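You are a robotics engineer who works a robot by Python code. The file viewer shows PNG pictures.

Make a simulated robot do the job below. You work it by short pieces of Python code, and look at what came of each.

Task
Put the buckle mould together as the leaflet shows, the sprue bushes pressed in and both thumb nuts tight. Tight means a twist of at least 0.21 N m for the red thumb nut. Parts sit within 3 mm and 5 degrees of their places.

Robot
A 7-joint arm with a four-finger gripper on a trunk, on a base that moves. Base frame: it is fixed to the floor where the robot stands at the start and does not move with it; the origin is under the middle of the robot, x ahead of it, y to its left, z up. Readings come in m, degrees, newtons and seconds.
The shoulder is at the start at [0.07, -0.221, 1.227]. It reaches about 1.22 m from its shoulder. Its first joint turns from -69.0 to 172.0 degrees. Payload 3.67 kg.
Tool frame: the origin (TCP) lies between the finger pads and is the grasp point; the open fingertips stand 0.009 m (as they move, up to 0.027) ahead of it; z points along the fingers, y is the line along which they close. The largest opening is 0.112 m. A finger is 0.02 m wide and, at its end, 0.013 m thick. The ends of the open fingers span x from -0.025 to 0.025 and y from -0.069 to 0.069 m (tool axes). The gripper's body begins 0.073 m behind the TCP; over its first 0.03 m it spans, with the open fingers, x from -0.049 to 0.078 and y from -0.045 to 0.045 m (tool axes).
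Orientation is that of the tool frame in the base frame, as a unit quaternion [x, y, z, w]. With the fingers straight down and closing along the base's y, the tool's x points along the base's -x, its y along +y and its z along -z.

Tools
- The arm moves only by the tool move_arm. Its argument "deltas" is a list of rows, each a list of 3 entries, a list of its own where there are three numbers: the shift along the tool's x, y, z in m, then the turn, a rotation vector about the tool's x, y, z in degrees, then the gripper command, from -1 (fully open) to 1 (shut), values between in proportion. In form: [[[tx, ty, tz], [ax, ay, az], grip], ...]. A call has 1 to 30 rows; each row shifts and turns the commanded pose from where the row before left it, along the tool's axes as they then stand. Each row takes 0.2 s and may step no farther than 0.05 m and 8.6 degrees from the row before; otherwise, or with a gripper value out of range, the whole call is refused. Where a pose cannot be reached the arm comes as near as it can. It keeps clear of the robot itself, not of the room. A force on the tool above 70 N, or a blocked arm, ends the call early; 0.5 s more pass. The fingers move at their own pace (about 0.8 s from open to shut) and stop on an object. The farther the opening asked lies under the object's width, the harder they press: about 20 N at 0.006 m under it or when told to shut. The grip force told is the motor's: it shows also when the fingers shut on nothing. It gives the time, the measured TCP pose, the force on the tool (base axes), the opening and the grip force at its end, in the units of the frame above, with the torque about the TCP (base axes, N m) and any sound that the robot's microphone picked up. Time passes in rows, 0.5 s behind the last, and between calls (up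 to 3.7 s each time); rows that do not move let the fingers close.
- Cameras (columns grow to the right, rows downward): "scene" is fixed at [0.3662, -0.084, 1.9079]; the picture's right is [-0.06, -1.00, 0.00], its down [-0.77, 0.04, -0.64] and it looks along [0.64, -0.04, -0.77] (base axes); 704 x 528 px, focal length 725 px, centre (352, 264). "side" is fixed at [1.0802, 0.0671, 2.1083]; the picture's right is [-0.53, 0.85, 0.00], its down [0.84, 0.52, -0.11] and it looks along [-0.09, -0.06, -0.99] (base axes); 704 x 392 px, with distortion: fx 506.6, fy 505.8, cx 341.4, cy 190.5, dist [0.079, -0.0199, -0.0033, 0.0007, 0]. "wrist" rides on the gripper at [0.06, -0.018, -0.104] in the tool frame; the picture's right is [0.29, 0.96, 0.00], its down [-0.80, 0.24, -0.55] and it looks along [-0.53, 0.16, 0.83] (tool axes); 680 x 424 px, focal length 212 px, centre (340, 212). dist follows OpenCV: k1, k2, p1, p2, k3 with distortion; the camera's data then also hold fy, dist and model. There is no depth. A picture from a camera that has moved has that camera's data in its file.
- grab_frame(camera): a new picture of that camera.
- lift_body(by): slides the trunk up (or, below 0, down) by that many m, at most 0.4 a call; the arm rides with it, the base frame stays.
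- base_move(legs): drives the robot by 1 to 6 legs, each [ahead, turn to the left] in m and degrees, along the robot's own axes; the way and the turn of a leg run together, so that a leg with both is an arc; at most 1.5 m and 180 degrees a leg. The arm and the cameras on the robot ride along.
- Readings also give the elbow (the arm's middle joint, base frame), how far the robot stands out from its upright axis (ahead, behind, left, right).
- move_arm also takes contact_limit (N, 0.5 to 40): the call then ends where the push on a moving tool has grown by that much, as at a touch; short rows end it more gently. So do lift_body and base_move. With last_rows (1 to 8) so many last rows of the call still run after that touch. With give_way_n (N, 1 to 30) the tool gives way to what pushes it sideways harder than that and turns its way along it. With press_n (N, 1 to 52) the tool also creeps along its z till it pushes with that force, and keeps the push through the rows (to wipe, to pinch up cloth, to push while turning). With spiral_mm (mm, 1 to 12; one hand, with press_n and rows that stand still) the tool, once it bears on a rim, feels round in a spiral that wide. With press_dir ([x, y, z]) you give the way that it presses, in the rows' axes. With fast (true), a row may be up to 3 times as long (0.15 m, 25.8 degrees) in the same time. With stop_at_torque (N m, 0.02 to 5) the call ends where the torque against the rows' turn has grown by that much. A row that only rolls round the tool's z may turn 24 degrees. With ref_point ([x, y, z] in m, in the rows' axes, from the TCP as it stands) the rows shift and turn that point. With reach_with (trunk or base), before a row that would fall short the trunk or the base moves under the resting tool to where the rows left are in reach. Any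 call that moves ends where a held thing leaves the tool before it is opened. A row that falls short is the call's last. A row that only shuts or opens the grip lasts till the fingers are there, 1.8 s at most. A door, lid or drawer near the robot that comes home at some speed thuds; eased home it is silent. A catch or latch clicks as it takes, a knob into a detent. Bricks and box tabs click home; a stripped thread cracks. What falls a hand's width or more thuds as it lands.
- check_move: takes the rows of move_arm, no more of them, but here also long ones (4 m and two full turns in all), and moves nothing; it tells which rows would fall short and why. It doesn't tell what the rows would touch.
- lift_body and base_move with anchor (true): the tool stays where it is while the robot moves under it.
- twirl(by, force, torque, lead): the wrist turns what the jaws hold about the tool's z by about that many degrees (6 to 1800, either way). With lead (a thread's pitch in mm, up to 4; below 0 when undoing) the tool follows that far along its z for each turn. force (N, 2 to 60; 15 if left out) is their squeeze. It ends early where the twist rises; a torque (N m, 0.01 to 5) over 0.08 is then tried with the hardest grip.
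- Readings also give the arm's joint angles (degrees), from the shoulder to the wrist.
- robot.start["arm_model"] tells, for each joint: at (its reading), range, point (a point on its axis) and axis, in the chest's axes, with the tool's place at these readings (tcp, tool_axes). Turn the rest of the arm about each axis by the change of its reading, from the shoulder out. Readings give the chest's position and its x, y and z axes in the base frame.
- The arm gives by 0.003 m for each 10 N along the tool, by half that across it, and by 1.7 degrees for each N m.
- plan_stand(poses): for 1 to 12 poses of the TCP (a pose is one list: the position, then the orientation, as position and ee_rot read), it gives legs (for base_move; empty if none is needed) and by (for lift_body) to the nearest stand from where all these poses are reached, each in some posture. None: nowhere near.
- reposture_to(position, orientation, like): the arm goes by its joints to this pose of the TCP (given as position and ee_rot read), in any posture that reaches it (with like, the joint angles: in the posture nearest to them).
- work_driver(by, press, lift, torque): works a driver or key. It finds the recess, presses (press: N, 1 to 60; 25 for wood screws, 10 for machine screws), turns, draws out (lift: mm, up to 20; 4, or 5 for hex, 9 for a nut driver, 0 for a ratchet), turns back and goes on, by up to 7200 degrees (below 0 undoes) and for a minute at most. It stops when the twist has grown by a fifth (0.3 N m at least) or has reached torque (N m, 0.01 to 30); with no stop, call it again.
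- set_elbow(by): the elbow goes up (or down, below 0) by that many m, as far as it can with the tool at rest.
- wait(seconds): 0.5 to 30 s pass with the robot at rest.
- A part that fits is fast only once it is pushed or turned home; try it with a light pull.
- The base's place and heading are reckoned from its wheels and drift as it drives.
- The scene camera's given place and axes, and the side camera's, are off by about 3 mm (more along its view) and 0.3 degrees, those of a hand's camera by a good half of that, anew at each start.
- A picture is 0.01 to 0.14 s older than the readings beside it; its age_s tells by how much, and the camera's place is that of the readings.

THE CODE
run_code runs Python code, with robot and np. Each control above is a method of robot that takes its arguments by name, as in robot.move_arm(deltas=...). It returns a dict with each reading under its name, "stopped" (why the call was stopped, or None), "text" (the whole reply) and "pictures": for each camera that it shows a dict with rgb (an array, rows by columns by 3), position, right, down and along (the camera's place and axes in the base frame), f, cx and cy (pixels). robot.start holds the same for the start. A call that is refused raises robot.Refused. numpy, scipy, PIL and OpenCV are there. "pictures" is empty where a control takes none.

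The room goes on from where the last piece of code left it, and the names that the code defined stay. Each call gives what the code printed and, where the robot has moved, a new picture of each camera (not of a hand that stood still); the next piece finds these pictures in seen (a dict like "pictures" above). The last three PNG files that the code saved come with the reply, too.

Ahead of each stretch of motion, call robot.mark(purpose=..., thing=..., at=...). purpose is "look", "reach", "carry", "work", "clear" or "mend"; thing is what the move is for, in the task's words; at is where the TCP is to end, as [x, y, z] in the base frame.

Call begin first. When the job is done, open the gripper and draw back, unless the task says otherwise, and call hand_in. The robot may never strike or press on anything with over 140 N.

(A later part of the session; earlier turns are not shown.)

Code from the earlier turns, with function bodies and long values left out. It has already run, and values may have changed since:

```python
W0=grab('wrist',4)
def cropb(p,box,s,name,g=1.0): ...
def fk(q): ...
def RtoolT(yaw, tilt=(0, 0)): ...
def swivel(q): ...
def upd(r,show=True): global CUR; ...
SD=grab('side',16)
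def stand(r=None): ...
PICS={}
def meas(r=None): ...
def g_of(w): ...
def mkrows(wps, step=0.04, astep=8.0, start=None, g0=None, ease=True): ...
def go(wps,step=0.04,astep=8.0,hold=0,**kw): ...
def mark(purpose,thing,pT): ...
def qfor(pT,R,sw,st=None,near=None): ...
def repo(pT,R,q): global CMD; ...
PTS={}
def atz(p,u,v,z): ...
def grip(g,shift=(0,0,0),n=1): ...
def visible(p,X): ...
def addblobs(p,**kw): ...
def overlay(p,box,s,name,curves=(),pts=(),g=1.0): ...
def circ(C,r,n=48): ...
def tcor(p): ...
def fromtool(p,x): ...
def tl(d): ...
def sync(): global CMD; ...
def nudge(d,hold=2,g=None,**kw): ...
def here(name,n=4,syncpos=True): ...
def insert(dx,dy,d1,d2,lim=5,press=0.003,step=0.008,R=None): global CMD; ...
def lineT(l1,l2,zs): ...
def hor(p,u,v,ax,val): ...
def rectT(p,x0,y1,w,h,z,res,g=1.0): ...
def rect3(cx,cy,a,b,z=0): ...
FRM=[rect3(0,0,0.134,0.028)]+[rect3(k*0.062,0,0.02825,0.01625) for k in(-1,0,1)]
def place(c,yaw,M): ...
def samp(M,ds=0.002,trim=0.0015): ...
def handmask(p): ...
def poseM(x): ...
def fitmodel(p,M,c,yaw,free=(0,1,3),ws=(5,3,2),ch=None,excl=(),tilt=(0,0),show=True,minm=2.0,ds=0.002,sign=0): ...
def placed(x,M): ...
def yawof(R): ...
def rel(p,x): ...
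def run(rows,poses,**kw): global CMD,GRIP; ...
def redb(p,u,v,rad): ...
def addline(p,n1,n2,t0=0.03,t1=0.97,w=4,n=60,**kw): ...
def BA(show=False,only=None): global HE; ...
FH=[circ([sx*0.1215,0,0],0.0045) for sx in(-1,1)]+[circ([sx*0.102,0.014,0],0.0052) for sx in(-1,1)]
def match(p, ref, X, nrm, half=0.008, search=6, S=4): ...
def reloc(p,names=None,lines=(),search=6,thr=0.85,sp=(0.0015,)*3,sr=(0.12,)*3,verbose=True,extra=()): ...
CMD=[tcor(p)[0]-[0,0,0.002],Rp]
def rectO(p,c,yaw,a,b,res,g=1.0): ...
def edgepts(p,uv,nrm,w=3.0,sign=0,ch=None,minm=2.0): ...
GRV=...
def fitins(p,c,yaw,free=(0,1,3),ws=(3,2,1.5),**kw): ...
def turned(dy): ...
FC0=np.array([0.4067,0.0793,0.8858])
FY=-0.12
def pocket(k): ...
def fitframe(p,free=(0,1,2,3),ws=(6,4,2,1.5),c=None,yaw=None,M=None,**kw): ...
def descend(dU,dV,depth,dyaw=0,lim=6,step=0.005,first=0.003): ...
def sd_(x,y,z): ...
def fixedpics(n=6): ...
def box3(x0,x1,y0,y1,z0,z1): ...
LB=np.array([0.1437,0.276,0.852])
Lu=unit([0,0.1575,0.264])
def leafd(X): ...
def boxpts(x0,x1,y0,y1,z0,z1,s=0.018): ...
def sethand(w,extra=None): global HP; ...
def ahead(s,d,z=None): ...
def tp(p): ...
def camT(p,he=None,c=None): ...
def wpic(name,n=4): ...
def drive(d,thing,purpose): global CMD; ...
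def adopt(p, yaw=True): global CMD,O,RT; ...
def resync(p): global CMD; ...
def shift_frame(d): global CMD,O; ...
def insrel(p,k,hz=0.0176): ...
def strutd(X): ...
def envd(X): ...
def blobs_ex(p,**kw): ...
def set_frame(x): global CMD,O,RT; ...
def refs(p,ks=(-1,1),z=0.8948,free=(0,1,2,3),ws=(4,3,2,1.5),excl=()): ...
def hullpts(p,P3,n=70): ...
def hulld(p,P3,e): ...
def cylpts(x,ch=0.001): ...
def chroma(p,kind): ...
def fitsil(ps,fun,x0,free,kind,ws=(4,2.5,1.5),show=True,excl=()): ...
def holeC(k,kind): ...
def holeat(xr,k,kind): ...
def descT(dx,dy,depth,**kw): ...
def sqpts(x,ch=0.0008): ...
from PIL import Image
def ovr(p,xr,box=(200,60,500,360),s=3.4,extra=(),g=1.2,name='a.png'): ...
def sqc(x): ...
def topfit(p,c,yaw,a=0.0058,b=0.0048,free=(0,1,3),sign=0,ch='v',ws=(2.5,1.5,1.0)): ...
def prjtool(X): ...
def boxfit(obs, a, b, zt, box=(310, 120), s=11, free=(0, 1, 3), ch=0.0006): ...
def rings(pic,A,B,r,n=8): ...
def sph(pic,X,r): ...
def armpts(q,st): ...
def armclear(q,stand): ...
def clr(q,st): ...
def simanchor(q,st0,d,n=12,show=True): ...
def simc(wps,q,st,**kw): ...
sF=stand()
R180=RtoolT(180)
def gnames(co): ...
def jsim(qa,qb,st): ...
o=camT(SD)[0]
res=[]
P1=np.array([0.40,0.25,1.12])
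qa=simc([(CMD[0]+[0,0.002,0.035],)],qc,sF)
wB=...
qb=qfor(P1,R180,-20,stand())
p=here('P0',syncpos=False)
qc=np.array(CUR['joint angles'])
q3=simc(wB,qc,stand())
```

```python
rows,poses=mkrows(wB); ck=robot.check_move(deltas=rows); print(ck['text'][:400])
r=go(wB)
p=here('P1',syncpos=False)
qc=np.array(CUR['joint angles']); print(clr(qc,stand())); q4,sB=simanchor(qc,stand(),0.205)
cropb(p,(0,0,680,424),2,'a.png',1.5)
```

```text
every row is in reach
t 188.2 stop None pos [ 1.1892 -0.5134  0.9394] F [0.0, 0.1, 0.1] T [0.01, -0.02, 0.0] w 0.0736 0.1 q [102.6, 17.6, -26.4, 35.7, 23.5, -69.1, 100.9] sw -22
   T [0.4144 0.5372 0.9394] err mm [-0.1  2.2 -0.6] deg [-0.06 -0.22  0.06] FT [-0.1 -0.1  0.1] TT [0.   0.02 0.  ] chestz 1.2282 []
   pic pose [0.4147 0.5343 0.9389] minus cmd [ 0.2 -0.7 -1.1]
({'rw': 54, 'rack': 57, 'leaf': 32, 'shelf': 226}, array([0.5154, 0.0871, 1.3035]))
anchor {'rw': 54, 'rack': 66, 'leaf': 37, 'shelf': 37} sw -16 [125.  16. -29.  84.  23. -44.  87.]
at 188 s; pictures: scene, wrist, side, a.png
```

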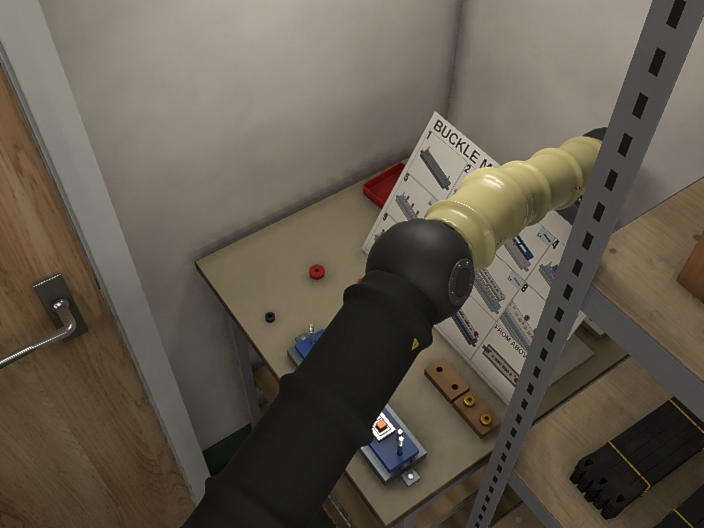

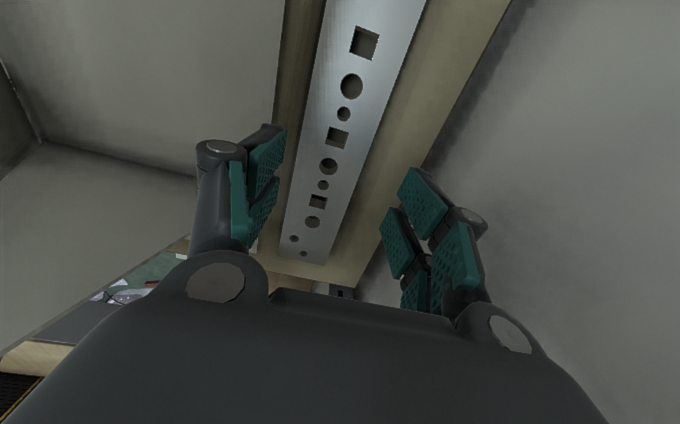

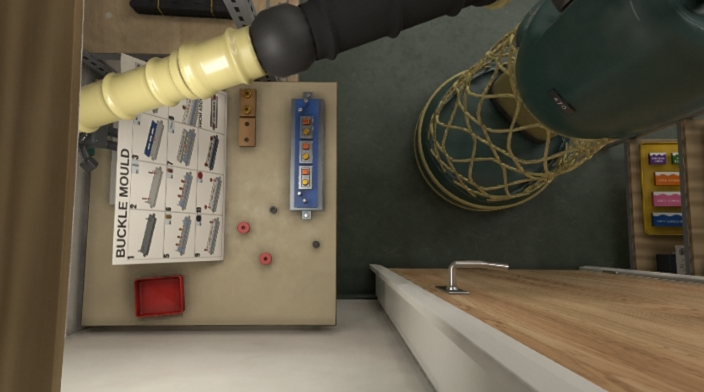

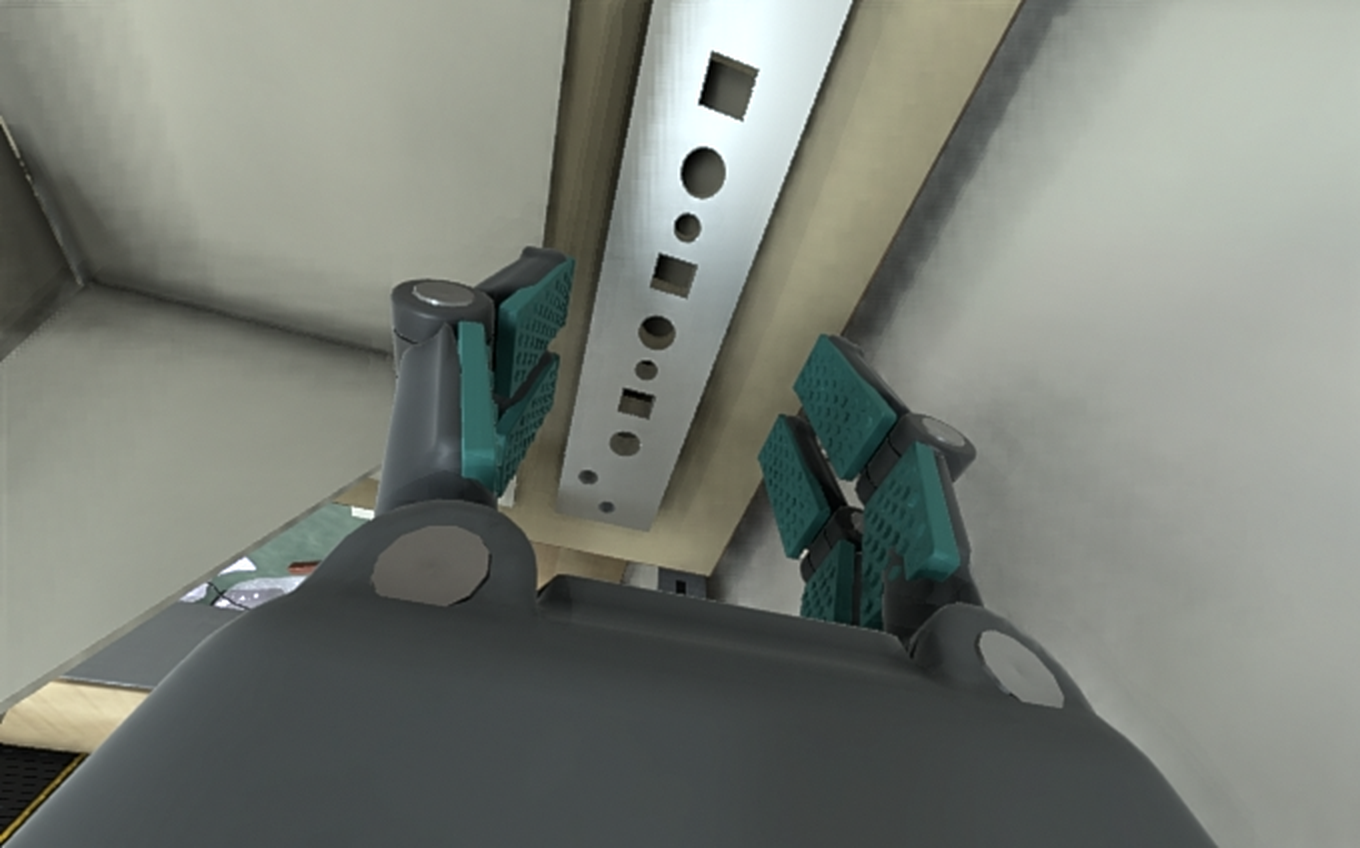

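```python
print([ (m.mean(0).round(4).tolist(),np.ptp(m,axis=0).round(4).tolist()) for m in FH],np.ptp(FRM[0],axis=0))
def rc(x,y,a,b): return np.array([[x-a,y-b,0],[x+a,y-b,0],[x+a,y+b,0],[x-a,y+b,0],[x-a,y-b,0]])
def mkTP(rr=0.0079,a=0.0069,b=0.0079,rb=0.005,rs=0.0045,rd=0.0052,er=-0.0125,es=0.0127,us=0.121,ud=0.102,vd=0.0143,L=0.134,Wd=0.028):
    Hs=[circ([k*0.062+er,0,0],rr) for k in(-1,0,1)]+[rc(k*0.062+es,0,a,b) for k in(-1,0,1)]+[circ([s*0.031,0,0],rb) for s in(-1,1)]+[circ([s*us,0,0],rs) for s in(-1,1)]+[circ([s*ud,vd,0],rd) for s in(-1,1)]
    return [rc(0,0,L,Wd)]+Hs
TP=mkTP()
xp=fitmodel(p,TP,np.array([0.4145,0.53,0.866]),180,free=(0,1,2,3),ws=(8,5,3,2,1.5),ch=None,ds=0.001)
rel(p,xp)
overlay(p,(230,0,470,290),4,'a.png',placed(xp,TP),g=1.4)
Image.fromarray(rectO(p,xp[:3],np.degrees(xp[3]),0.145,0.04,0.0002,g=1.4)).save('b.png')
```

```text
[([-0.1214, -0.0, 0.0], [0.009, 0.009, 0.0]), ([0.1216, -0.0, 0.0], [0.009, 0.009, 0.0]), ([-0.1019, 0.014, 0.0], [0.0104, 0.0104, 0.0]), ([0.1021, 0.014, 0.0], [0.0104, 0.0104, 0.0])] [0.268 0.056 0.   ]
fit [0.4129 0.5274 0.8677] yaw 179.84 tilt [0. 0.] inl 985/988 rms 0.18 sd [0.04 0.02 0.07 0.28]
   in tool [ 0.0019 -0.0068  0.0712] x-axis [ 1.      0.0064 -0.0017] z-axis [-0.0016 -0.0017 -1.    ] tool yaw 180.21 tool z [ 0.0017 -0.0017 -1.    ]
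at 188 s; pictures: a.png, b.png
```

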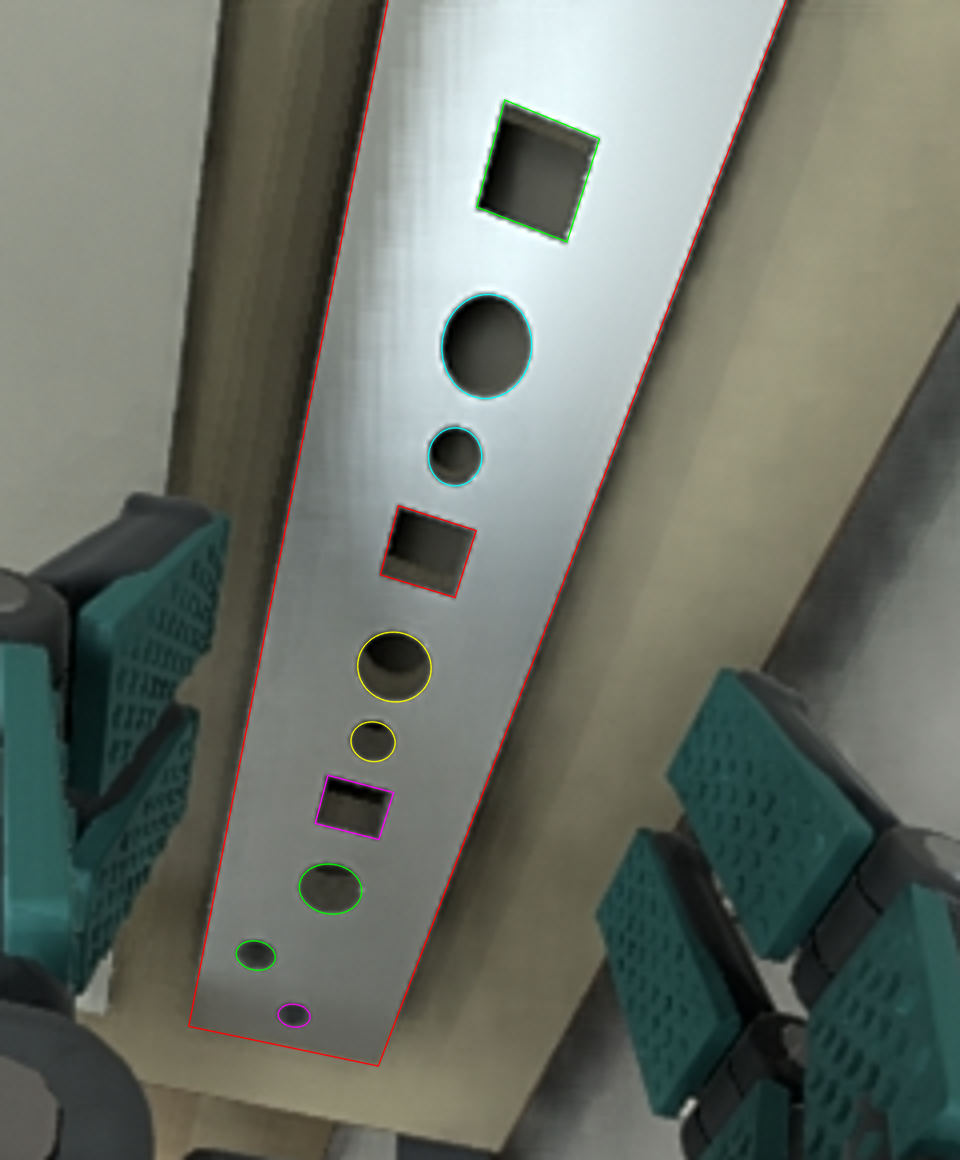

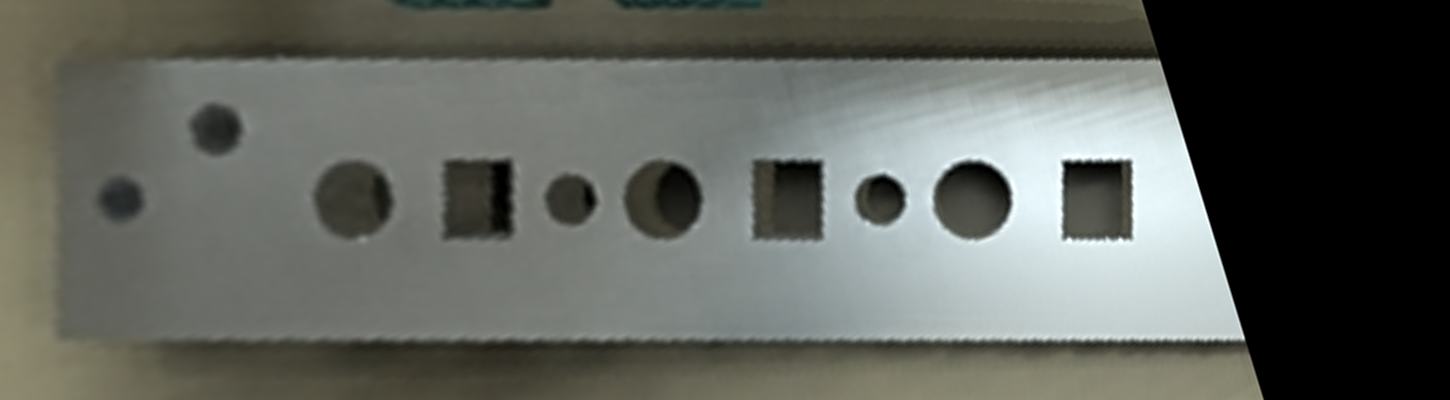

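```python
qc=np.array(CUR['joint angles']); s0=stand(); qpred,_=simanchor(qc,s0,0.13)
mark('reach','top plate',np.array([0.4129,0.5274,0.881]))
r=upd(robot.base_move(legs=[[0.13,0]],anchor=True)); print(r['text'])
qc=np.array(CUR['joint angles']); print(stand(),clr(qc,stand()),swivel(qc),meas()[0].round(4))
q4,sB=simanchor(qc,stand(),0.075); q5=simc([(np.array([0.4129,0.5274,0.881]),)],q4,sB)
```

```text
anchor {'rw': 54, 'rack': 63, 'leaf': 35, 'shelf': 91} sw -18 [119.  15. -28.  71.  23. -51.  91.]
t 191.5 stop None pos [ 1.1894 -0.5117  0.939 ] F [1.0, -0.8, 0.5] T [0.03, 0.04, -0.01] w 0.0736 0.0 q [118.5, 14.6, -28.8, 70.7, 23.9, -51.0, 90.5] sw -19
time_s: 191.5
position: [1.1894, -0.5117, 0.939]
ee_rot: [0.959, 0.283, -0.002, -0.001]
force: [1.0, -0.8, 0.5]
ft_torque: [0.03, 0.04, -0.01]
gripper_width: 0.0736
finger_force: 0.0
joint angles: [118.5, 14.6, -28.8, 70.7, 23.9, -51.0, 90.5]
elbow: [0.9572, -0.1879, 1.4375]
trunk travel left (down, up): [-0.676, 0.164]
robot x, y, heading: [0.5428, 0.3022, -14.6]
stands out: [0.895, 0.28, 0.3, 0.694]
chest position: [0.545, 0.2987, 1.2273]
chest axes: [[0.9686, -0.2486, -0.0006], [0.2486, 0.9686, 0.0006], [0.0005, -0.0008, 1.0]]
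(np.float64(0.5176465154148436), np.float64(-0.4942686853425514), np.float64(132.89556412491416), np.float64(1.2273000000000003)) ({'rw': 56, 'rack': 120, 'leaf': 50, 'shelf': 95}, array([0.432 , 0.1406, 1.4373])) -18.61366541561525 [0.4134 0.5358 0.939 ]
anchor {'rw': 56, 'rack': 123, 'leaf': 51, 'shelf': 40} sw -16 [125.  15. -30.  84.  24. -44.  86.]
path n=2 {'rw': 60, 'rack': 137, 'leaf': 16, 'shelf': 49} hand 39 strut lim 39 sw -16 [121.  16. -27.  84.  25. -39.  85.]
at 192 s; pictures: scene, wrist, side
```

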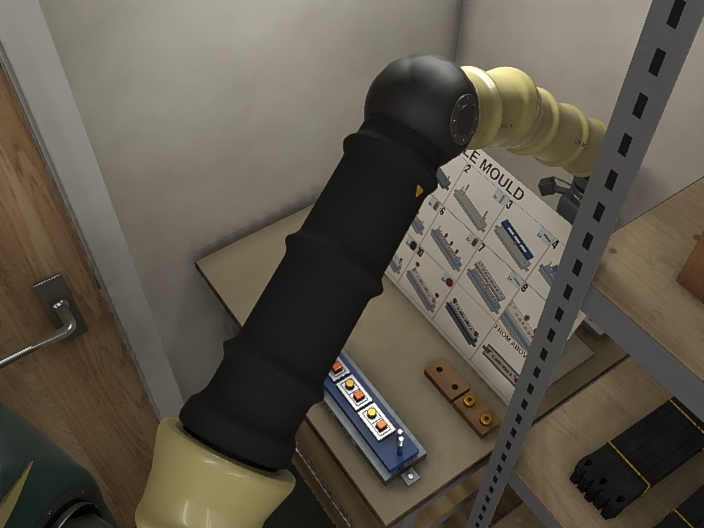

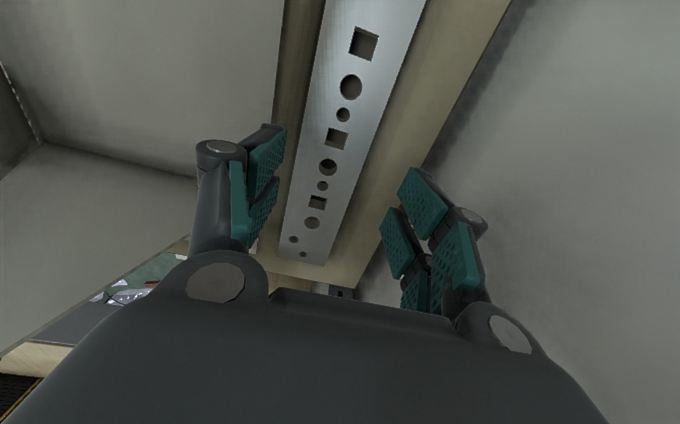

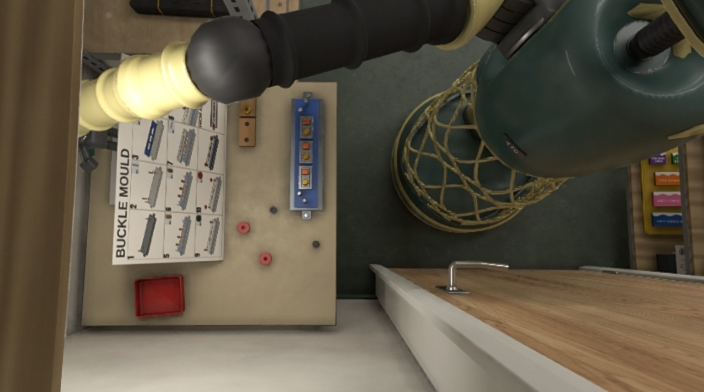

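```python
r=upd(robot.base_move(legs=[[0.075,0]],anchor=True))
qc=np.array(CUR['joint angles']); print(stand(),clr(qc,stand()),swivel(qc),meas()[0].round(4))
p=here('P2',syncpos=False)
xp=fitmodel(p,TP,np.array([0.4129,0.5274,0.8677]),179.84,free=(0,1,2,3),ws=(6,4,3,2,1.5),ch=None,ds=0.001)
h,Rr=rel(p,xp)
q=PICS['Bg']; xq=fitmodel(q,FRM,fromtool(q,[0,0,0.012]),0,free=(0,1,2,3),ws=(6,4,2),ch=[-1,-.3,1.3],show=False) if False else None
cropb(PICS['Bg'],(0,0,680,424),2,'a.png',1.2); print(PICS['Bg']['rd']['gripper_width'],tp(PICS['Bg'])[0],PICS['Bi3']['rd']['gripper_width'],tp(PICS['Bi3'])[0])
```

```text
t 193.8 stop None pos [ 1.1853 -0.5097  0.9398] F [-0.4, 0.5, 0.6] T [0.01, -0.04, -0.01] w 0.0736 0.0 q [124.8, 15.0, -29.9, 83.9, 23.7, -43.7, 85.9] sw -16
(np.float64(0.46912864865113635), np.float64(-0.44064717282472743), np.float64(132.91918751978776), np.float64(1.2269000000000003)) ({'rw': 57, 'rack': 140, 'leaf': 55, 'shelf': 41}, array([0.4045, 0.1772, 1.485 ])) -16.407928151120174 [0.4157 0.5319 0.9398]
   pic pose [0.4146 0.5321 0.939 ] minus cmd [ 0.1 -2.9 -1. ]
fit [0.4126 0.5257 0.8676] yaw 180.00 tilt [0. 0.] inl 988/989 rms 0.16 sd [0.04 0.02 0.07 0.26]
   in tool [ 0.0023 -0.0063  0.0713] x-axis [ 1.      0.0066 -0.0032] z-axis [-0.0032 -0.0018 -1.    ] tool yaw 180.38 tool z [ 0.0032 -0.0018 -1.    ]
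0.0745 [0.0583 0.1975 0.8809] 0.0561 [0.4086 0.0813 0.8966]
at 194 s; pictures: scene, wrist, side, a.png
```

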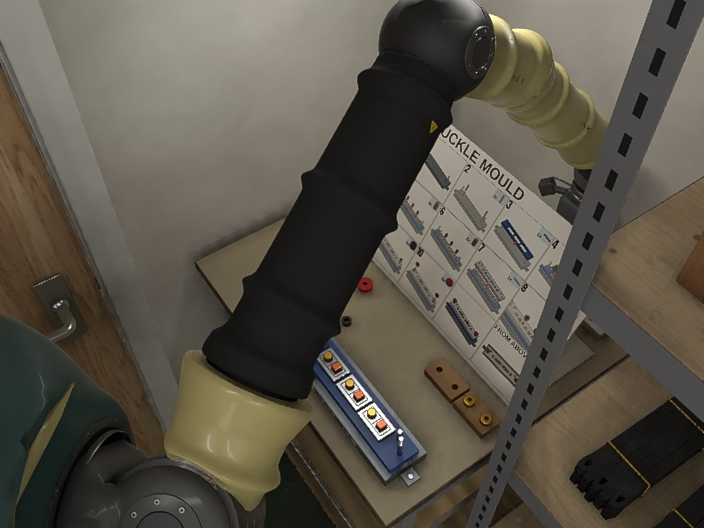

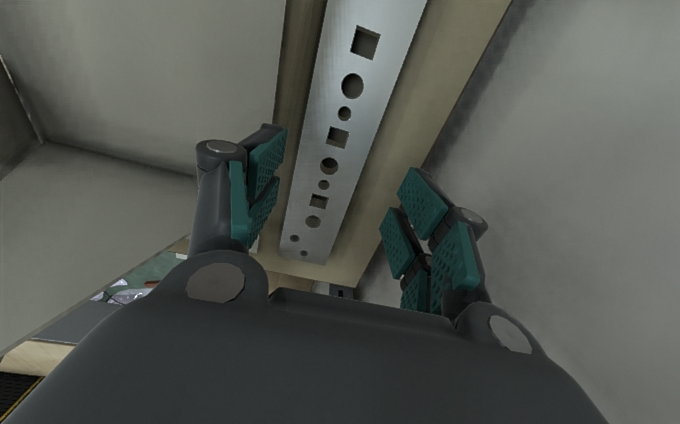

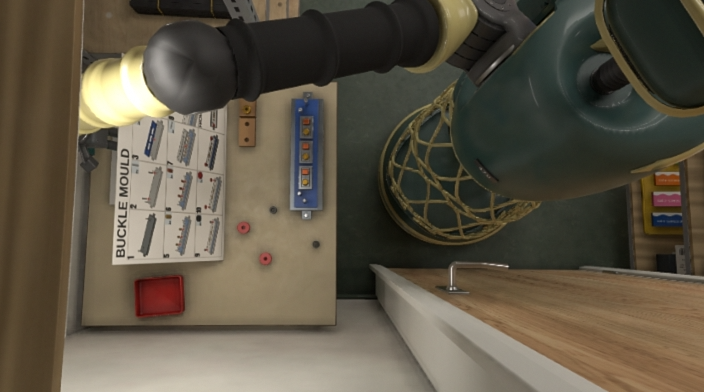

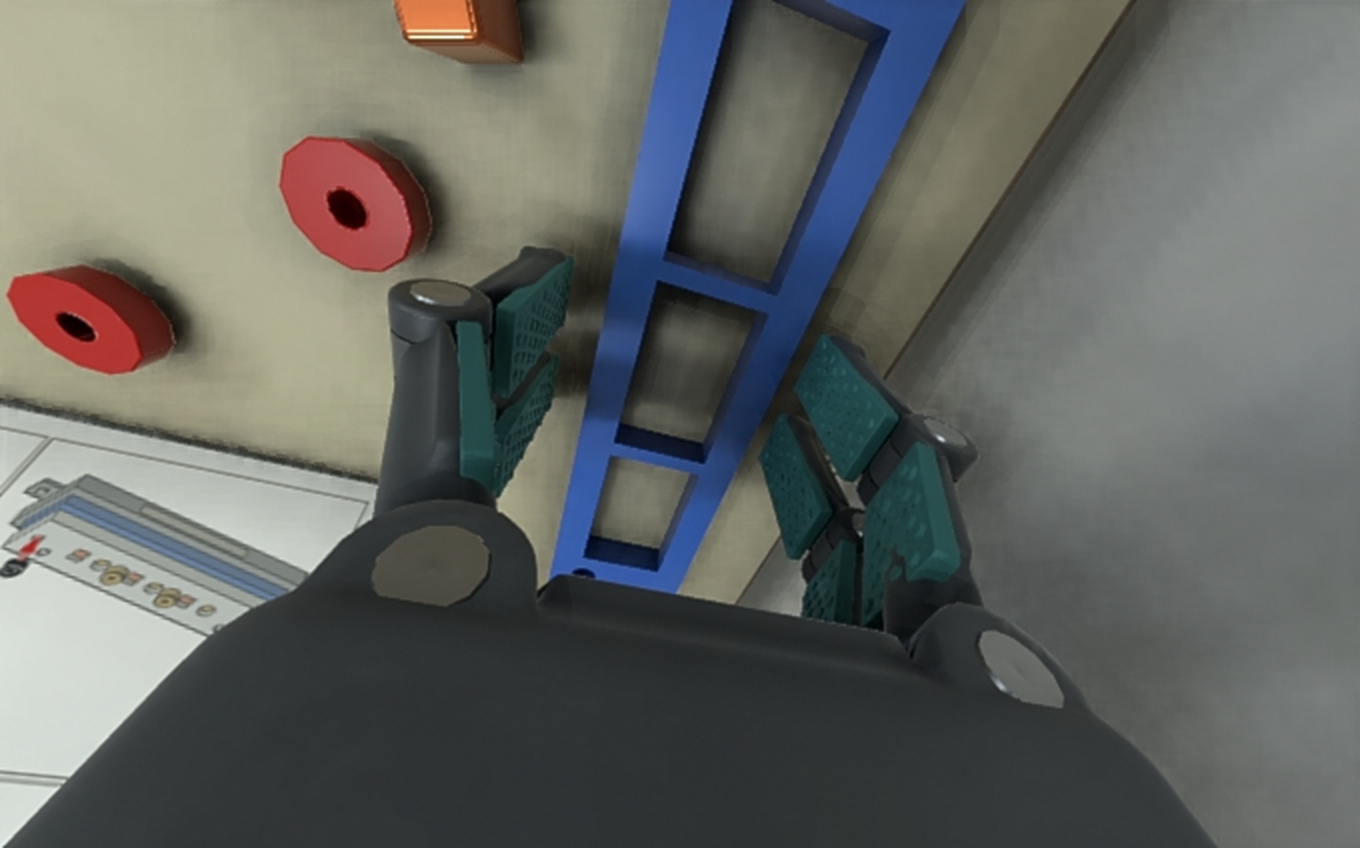

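```python
CMD=[tcor(p)[0],R180]
d=np.array([0.0020,-0.0058,0.0590]); Rg=turned(-0.35)
wps=[(tl([d[0],d[1],0.025]),Rg),(tl(d),)]
simc(wps,qc,stand())
mark('reach','top plate',tl(d))
r=go(wps,step=0.025)
p=here('P3',syncpos=False)
xp=fitmodel(p,TP,np.array([0.4126,0.5257,0.8677]),180,free=(0,1,2,3),ws=(6,4,3,2,1.5),ch=None,ds=0.001)
h,Rr=rel(p,xp); print(clr(np.array(CUR['joint angles']),stand()))
```

```text
path n=3 {'rw': 61, 'rack': 137, 'leaf': 14, 'shelf': 45} hand 39 strut lim 38 sw -16 [121.  16. -27.  84.  25. -40.  86.]
t 195.0 stop None pos [ 1.1858 -0.5049  0.8798] F [-0.8, 0.0, 0.0] T [-0.01, -0.03, 0.0] w 0.0736 0.1 q [120.5, 16.3, -27.6, 83.4, 25.0, -39.9, 85.6] sw -16
   T [0.4127 0.5282 0.8798] err mm [ 0.1  1.9 -0.2] deg [ 0.11 -0.03  0.05] FT [ 0.7 -0.4  0. ] TT [0.02 0.02 0.  ] chestz 1.2269 []
   pic pose [0.4123 0.5271 0.8813] minus cmd [-0.3  0.8  1.3]
fit [0.412  0.5258 0.8689] yaw 179.92 tilt [0. 0.] inl 768/782 rms 0.17 sd [0.03 0.01 0.05 0.25]
   in tool [ 0.0003 -0.0012  0.0124] x-axis [ 1.     -0.0018  0.0002] z-axis [ 0.0002 -0.0002 -1.    ] tool yaw 179.81 tool z [-0.0002 -0.0002 -1.    ]
({'rw': 62, 'rack': 137, 'leaf': 16, 'shelf': 63}, array([0.401 , 0.1956, 1.4501]))
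at 195 s; pictures: scene, wrist, side
```

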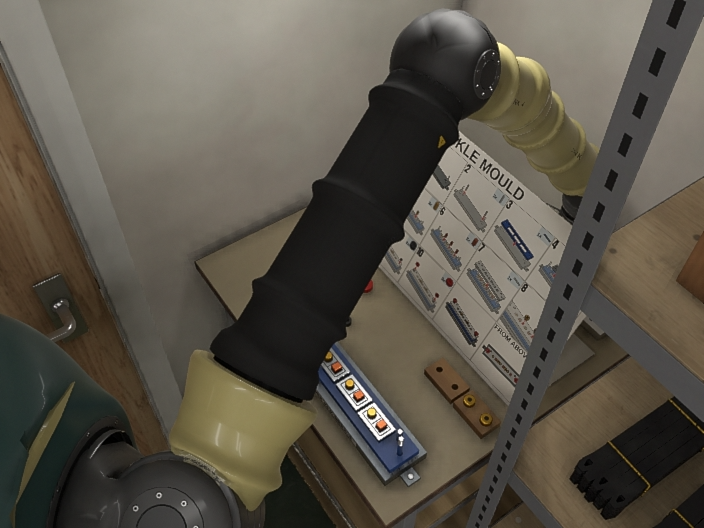

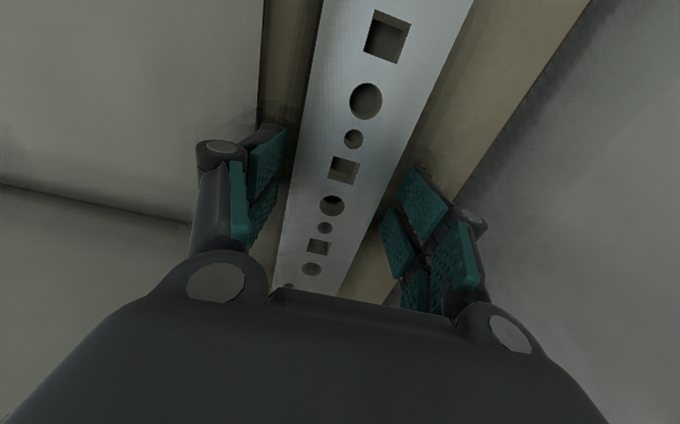

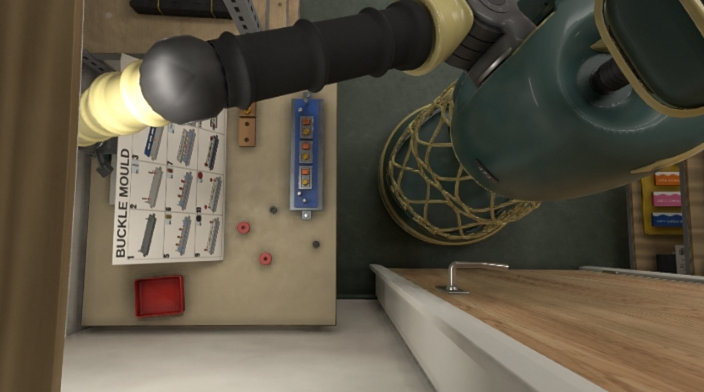

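```python
r=grip(1.0,(0,-0.0012,0),n=1)
assert 0.053<r['gripper_width']<0.058
mark('carry','top plate',CMD[0]+[0,0.008,0.061])
r=go([(CMD[0]+[0,0.001,0.02],),(CMD[0]+[0,0.008,0.061],)],step=0.025,hold=2)
p=here('P4',syncpos=False)
xp=fitmodel(p,TP,fromtool(p,[0.0003,0,0.0124]),180,free=(0,1,2,3,4,5),ws=(6,4,3,2,1.5),ch=None,ds=0.001)
hP,RP_=rel(p,xp); qc=np.array(CUR['joint angles']); print(clr(qc,stand()))
sethand(0.056,extra=boxpts(-0.134,0.134,-0.028,0.028,0.012,0.029))
q4,sF2=simanchor(qc,stand(),-0.205)
wC=[(np.array([0.413,0.535,1.11]),),(np.array([0.412,0.51,1.172]),),(np.array([0.408,0.44,1.183]),),(np.array([0.402,0.37,1.172]),),(np.array([0.39,0.27,1.125]),)]
q5=simc(wC,q4,sF2)
```

```text
t 196.0 stop None pos [ 1.1843 -0.5031  0.8794] F [-1.6, 2.0, 1.7] T [-0.11, -0.06, -0.04] w 0.0561 19.6 q [120.6, 16.2, -27.6, 83.7, 25.1, -39.6, 85.5] sw -16
   T [0.413  0.5258 0.8794] err mm [ 0.4  0.8 -0.6] deg [ 0.11 -0.03  0.16] FT [ 0.3 -2.5  1.7] TT [ 0.12 -0.01 -0.04] chestz 1.2269 []
t 198.1 stop None pos [ 1.1891 -0.5105  0.9396] F [-0.2, 0.2, -5.0] T [-0.02, 0.03, 0.0] w 0.0561 19.6 q [124.7, 14.8, -30.0, 83.6, 24.0, -44.1, 86.2] sw -17
   T [0.413  0.5347 0.9396] err mm [ 0.4  1.6 -1.4] deg [0.   0.   0.16] FT [ 0.1 -0.3 -5. ] TT [ 0.   -0.04  0.  ] chestz 1.2282 ['mean force: [0.06, -0.26, -5.3]']
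   pic pose [0.4125 0.5334 0.9414] minus cmd [-0.   0.3  0.4]
fit [0.4125 0.5336 0.9295] yaw 179.66 tilt [0.37 0.06] inl 750/786 rms 0.18 sd [0.03 0.02 0.05 0.27 3.59 0.8 ]
   in tool [0.0001 0.0002 0.0119] x-axis [ 1.      0.0039 -0.0018] z-axis [-0.0017 -0.0093 -1.    ] tool yaw 179.88 tool z [ 0.0007 -0.0029 -1.    ]
({'rw': 56, 'rack': 143, 'leaf': 58, 'shelf': 41}, array([0.4017, 0.1765, 1.4859]))
anchor {'rw': 56, 'rack': 58, 'leaf': 32, 'shelf': 54} sw -23 [102.  17. -27.  35.  25. -70. 101.]
path n=14 {'rw': 56, 'rack': 59, 'leaf': 49, 'shelf': 50} hand 29 leaf lim 19 sw -21 [139.  -4. -28.  92.  25. -54.  98.]
at 198 s; pictures: scene, wrist, side
```

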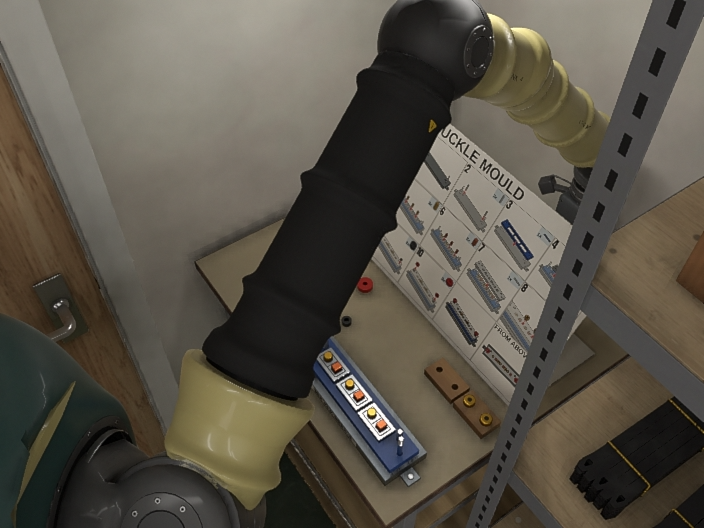

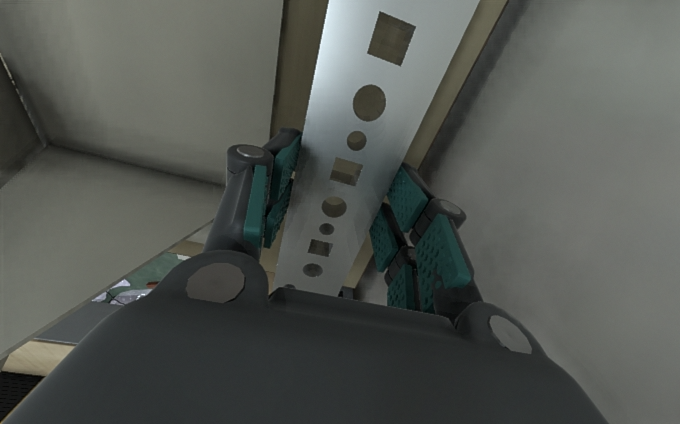

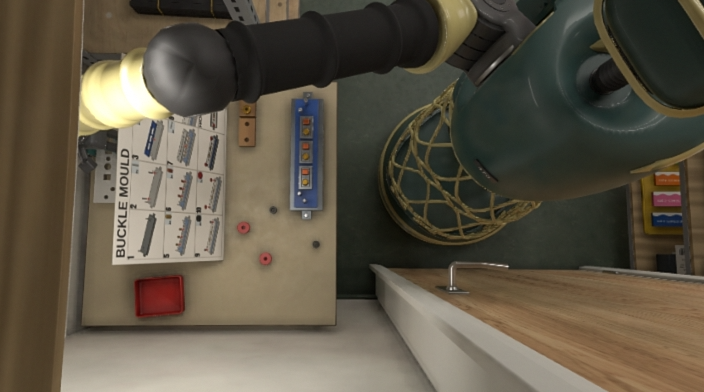

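```python
r=upd(robot.base_move(legs=[[-0.205,0]],anchor=True))
qc=np.array(CUR['joint angles']); print(stand(),clr(qc,stand()),swivel(qc),meas()[0].round(4))
p=here('P5',syncpos=True)
xp=fitmodel(p,TP,fromtool(p,hP),180,free=(0,1,2,3,4,5),ws=(3,2,1.5),ch=None,ds=0.001); rel(p,xp)
sF=stand(); q5=simc(wC,qc,sF)
R360=RtoolT(360+FY-0.2); P2=np.array([FC0[0],FC0[1],1.0])
for sw in (-10,0,8):
    q6=qfor(P2,R360,sw,sF,q5); print(q6.round(0)); jsim(q5,q6,sF)
overlay(p,(0,0,680,424),2,'a.png',[np.array([[0.14,0.473,0.853],[0.57,0.473,0.853]]),np.array([PTS['cBL'],PTS['cBR']])],g=1.4)
```

```text
t 203.2 stop None pos [ 1.1901 -0.5118  0.9416] F [-0.3, -0.3, -6.0] T [-0.02, -0.03, 0.01] w 0.0561 19.8 q [102.2, 17.4, -27.2, 34.8, 24.6, -69.8, 101.3] sw -23
(np.float64(0.6077371954781289), np.float64(-0.5895640649038648), np.float64(132.94281102852833), np.float64(1.2275000000000003)) ({'rw': 55, 'rack': 57, 'leaf': 33, 'shelf': 230}, array([0.5159, 0.0856, 1.2997])) -23.076102839529923 [0.4128 0.5363 0.9416]
   pic pose [0.4126 0.5325 0.9407] minus cmd [ 0.  -0.6 -0.3]
fit [0.4125 0.5327 0.9288] yaw 179.64 tilt [0.16 0.15] inl 758/786 rms 0.18 sd [0.04 0.02 0.06 0.27 3.7  0.81]
   in tool [0.0001 0.0002 0.0119] x-axis [ 1.      0.0038 -0.0019] z-axis [-0.0018 -0.0072 -1.    ] tool yaw 179.86 tool z [-0.0008 -0.0044 -1.    ]
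path n=14 {'rw': 55, 'rack': 58, 'leaf': 49, 'shelf': 49} hand 29 leaf lim 19 sw -20 [139.  -4. -28.  92.  25. -54.  98.]
[145.  -3. -13. 120.  22. -28. -75.]
joint {'rw': 320, 'rack': 162, 'leaf': 188, 'shelf': 117} hand 37 leaf [[0.39, 0.27, 1.125], [0.391, 0.238, 1.094], [0.393, 0.202, 1.066], [0.396, 0.163, 1.041], [0.4, 0.122, 1.019], [0.407, 0.079, 1.0]]
[146.   5.  -7. 120.   0. -26. -56.]
joint {'rw': 320, 'rack': 152, 'leaf': 187, 'shelf': 117} hand 34 leaf [[0.39, 0.27, 1.125], [0.402, 0.24, 1.091], [0.409, 0.205, 1.061], [0.412, 0.166, 1.035], [0.411, 0.124, 1.015], [0.407, 0.079, 1.0]]
[147.  12.  -3. 120. -18. -27. -40.]
joint {'rw': 320, 'rack': 138, 'leaf': 185, 'shelf': 117} hand 31 leaf [[0.39, 0.27, 1.125], [0.411, 0.24, 1.087], [0.423, 0.205, 1.055], [0.425, 0.167, 1.029], [0.419, 0.125, 1.011], [0.407, 0.079, 1.0]]
at 203 s; pictures: scene, wrist, side, a.png
```

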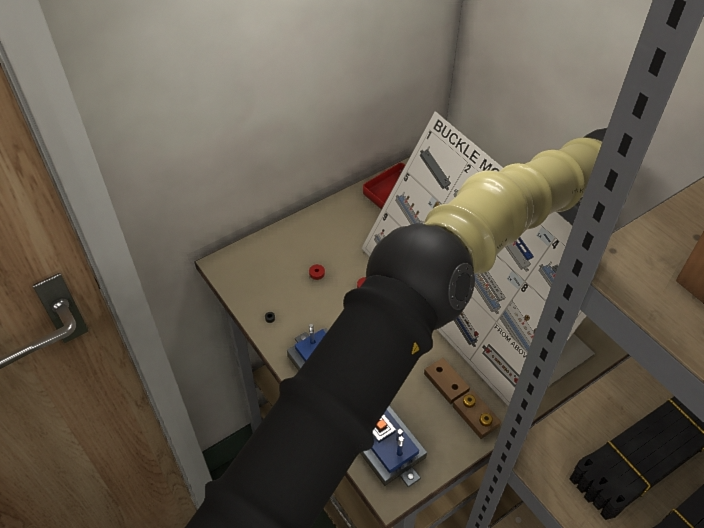

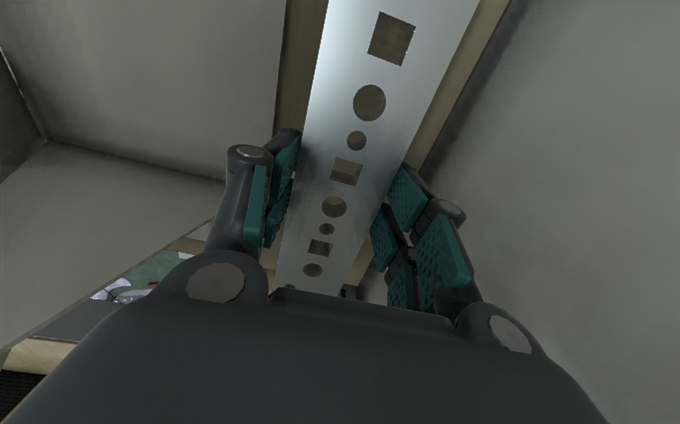

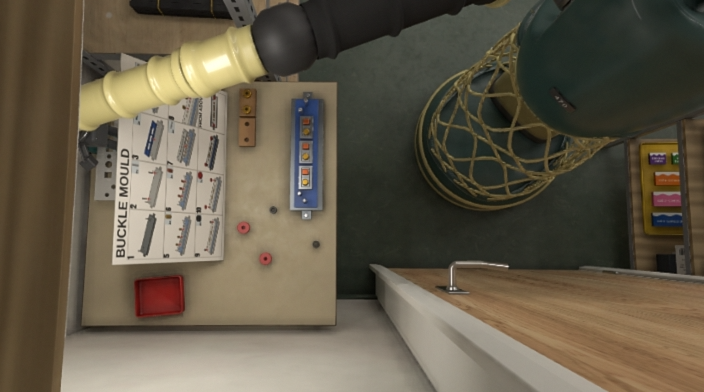

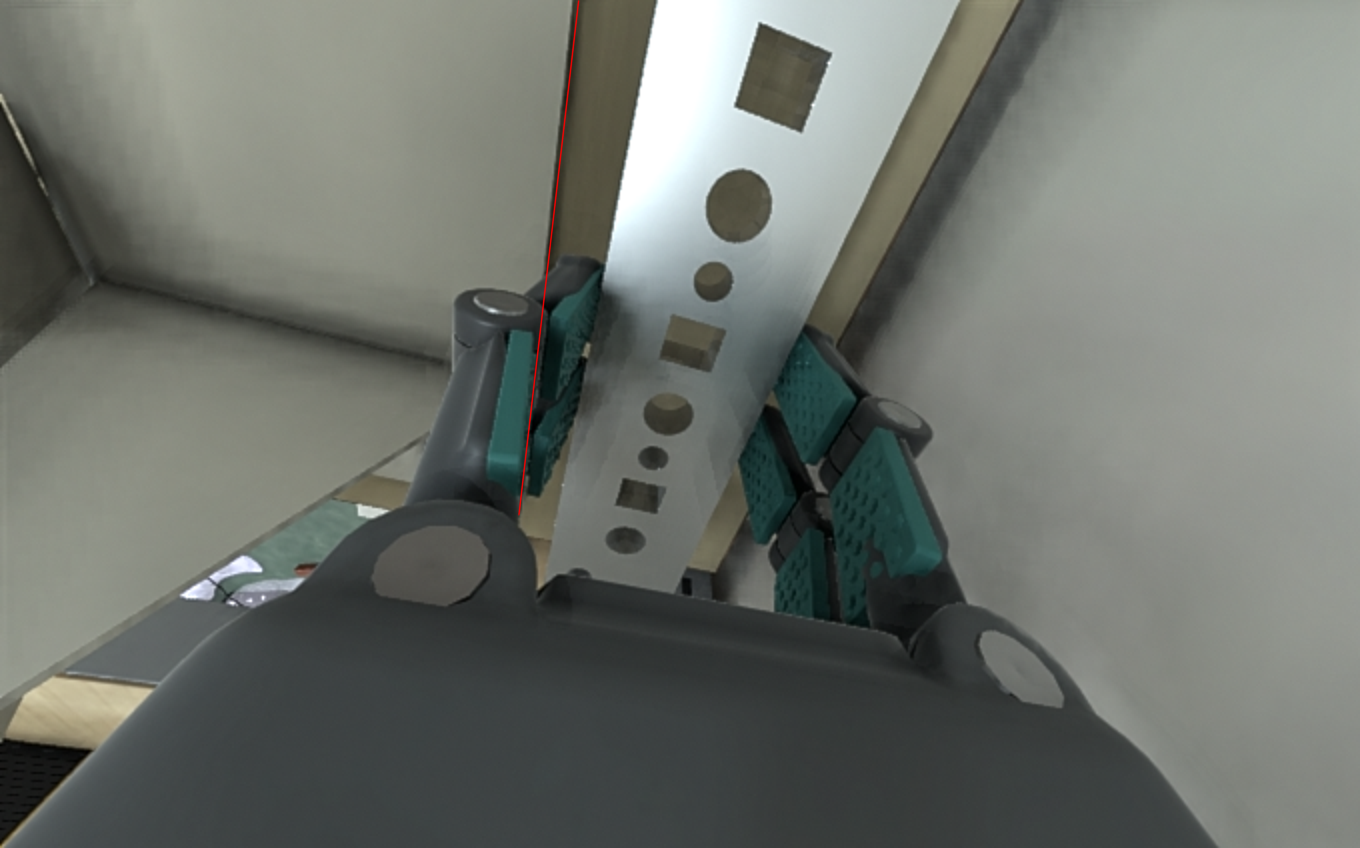

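```python
wC=[(np.array([0.413,0.535,1.11]),R180),(np.array([0.412,0.51,1.172]),),(np.array([0.408,0.44,1.183]),),(np.array([0.402,0.37,1.172]),),(np.array([0.392,0.235,1.125]),)]
q5=simc(wC,qc,sF); P2=np.array([FC0[0],FC0[1],1.015]); q6=qfor(P2,R360,-6,sF,q5); jsim(q5,q6,sF)
mark('carry','top plate',P2)
r=go(wC,step=0.036)
assert r['stopped'] is None
p=here('P6',syncpos=False)
xp=fitmodel(p,TP,fromtool(p,hP),180,free=(0,1,2,3,4,5),ws=(3,2,1.5),ch=None,ds=0.001); rel(p,xp)
```

```text
path n=14 {'rw': 55, 'rack': 58, 'leaf': 50, 'shelf': 50} hand 29 leaf lim 17 sw -20 [142.  -6. -27.  98.  26. -52.  98.]
joint {'rw': 356, 'rack': 162, 'leaf': 215, 'shelf': 133} hand 60 leaf [[0.392, 0.235, 1.125], [0.398, 0.209, 1.097], [0.402, 0.18, 1.072], [0.405, 0.148, 1.05], [0.406, 0.115, 1.031], [0.407, 0.079, 1.015]]
t 206.8 stop None pos [ 1.0447 -0.2488  1.1253] F [-0.3, 0.3, -6.4] T [0.0, -0.02, 0.0] w 0.0561 20.1 q [141.9, -5.4, -26.7, 97.3, 25.6, -52.3, 97.5] sw -20
   T [0.393  0.2364 1.1253] err mm [1.  1.4 0.3] deg [-0.17 -0.19  0.28] FT [ 0.1 -0.4 -6.4] TT [0.01 0.02 0.  ] chestz 1.2269 []
   pic pose [0.3937 0.234  1.1256] minus cmd [ 1.7 -1.   0.6]
fit [0.3936 0.2343 1.1135] yaw 180.13 tilt [ 0.09 -0.03] inl 740/786 rms 0.20 sd [0.03 0.02 0.06 0.29 3.58 0.82]
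   in tool [0.0001 0.0003 0.0121] x-axis [ 1.      0.0048 -0.0005] z-axis [-0.0005 -0.0051 -1.    ] tool yaw 180.40 tool z [ 0.0009 -0.0035 -1.    ]
at 207 s; pictures: scene, wrist, side
```

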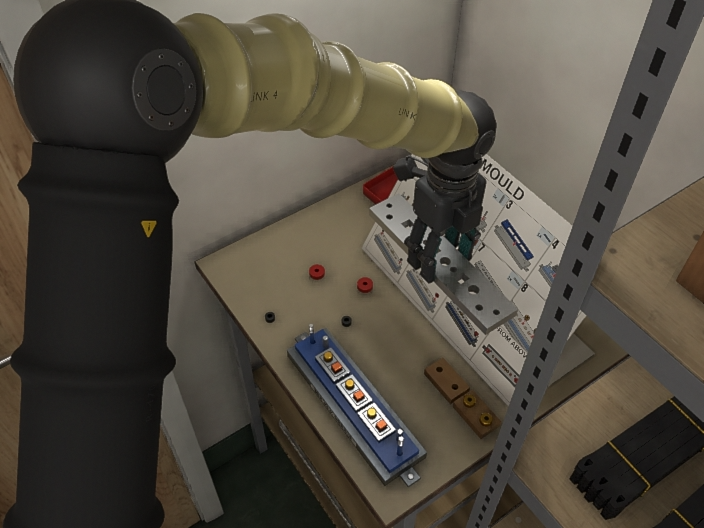

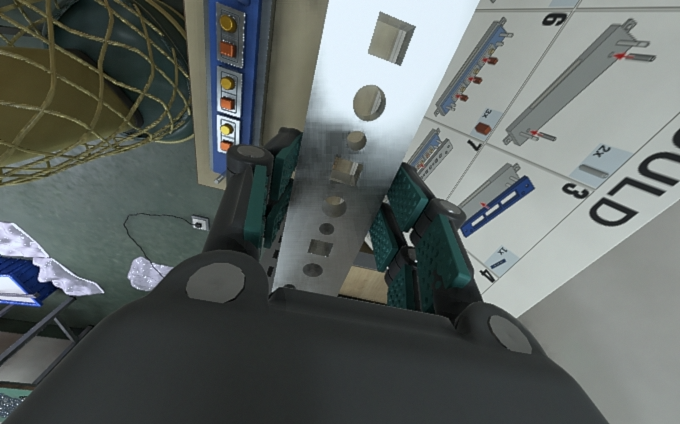

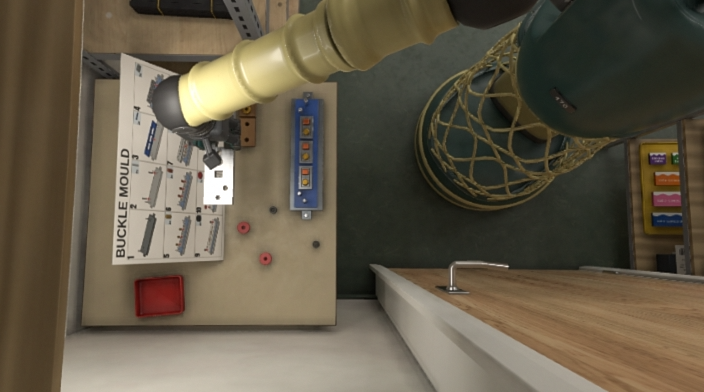

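```python
ex=[[(300,0),(480,0),(340,300),(270,300)]]
INSO=[rect3(k*0.062,0,0.0288,0.0158) for k in (-1,0,1)]
xa=refs(PICS['P0'],ks=(-1,0,1),free=(0,1,3),ws=(3,2,1.5)); xb=refs(p,ks=(-1,0,1),free=(0,1,3),ws=(3,2,1.5),excl=ex)
fa=fitframe(PICS['P0'],free=(0,1,3),M=FRM[:1],ws=(4,3,2)); fb=fitframe(p,free=(0,1,3),M=FRM[:1],ws=(4,3,2),excl=ex)
overlay(p,(180,0,300,200),5,'a.png',placed(fb,FRM[:1])+[m for k in (-1,0,1) for m in placed(xb,[mm+[k*0.062,0,0] for mm in GRV])])
```

```text
fit [0.4052 0.0791 0.8948] yaw -0.81 tilt [0. 0.] inl 263/287 rms 0.25 sd [0.13 0.06 1.08]
fit [0.4054 0.0773 0.8948] yaw -0.44 tilt [0. 0.] inl 260/279 rms 0.23 sd [0.11 0.06 1.29]
fit [0.4047 0.0794 0.8858] yaw -0.28 tilt [0. 0.] inl 203/247 rms 0.17 sd [0.2  0.06 1.02]
fit [0.4051 0.0776 0.8858] yaw -0.19 tilt [0. 0.] inl 157/210 rms 0.19 sd [0.32 0.07 1.01]
at 207 s; pictures: a.png
```

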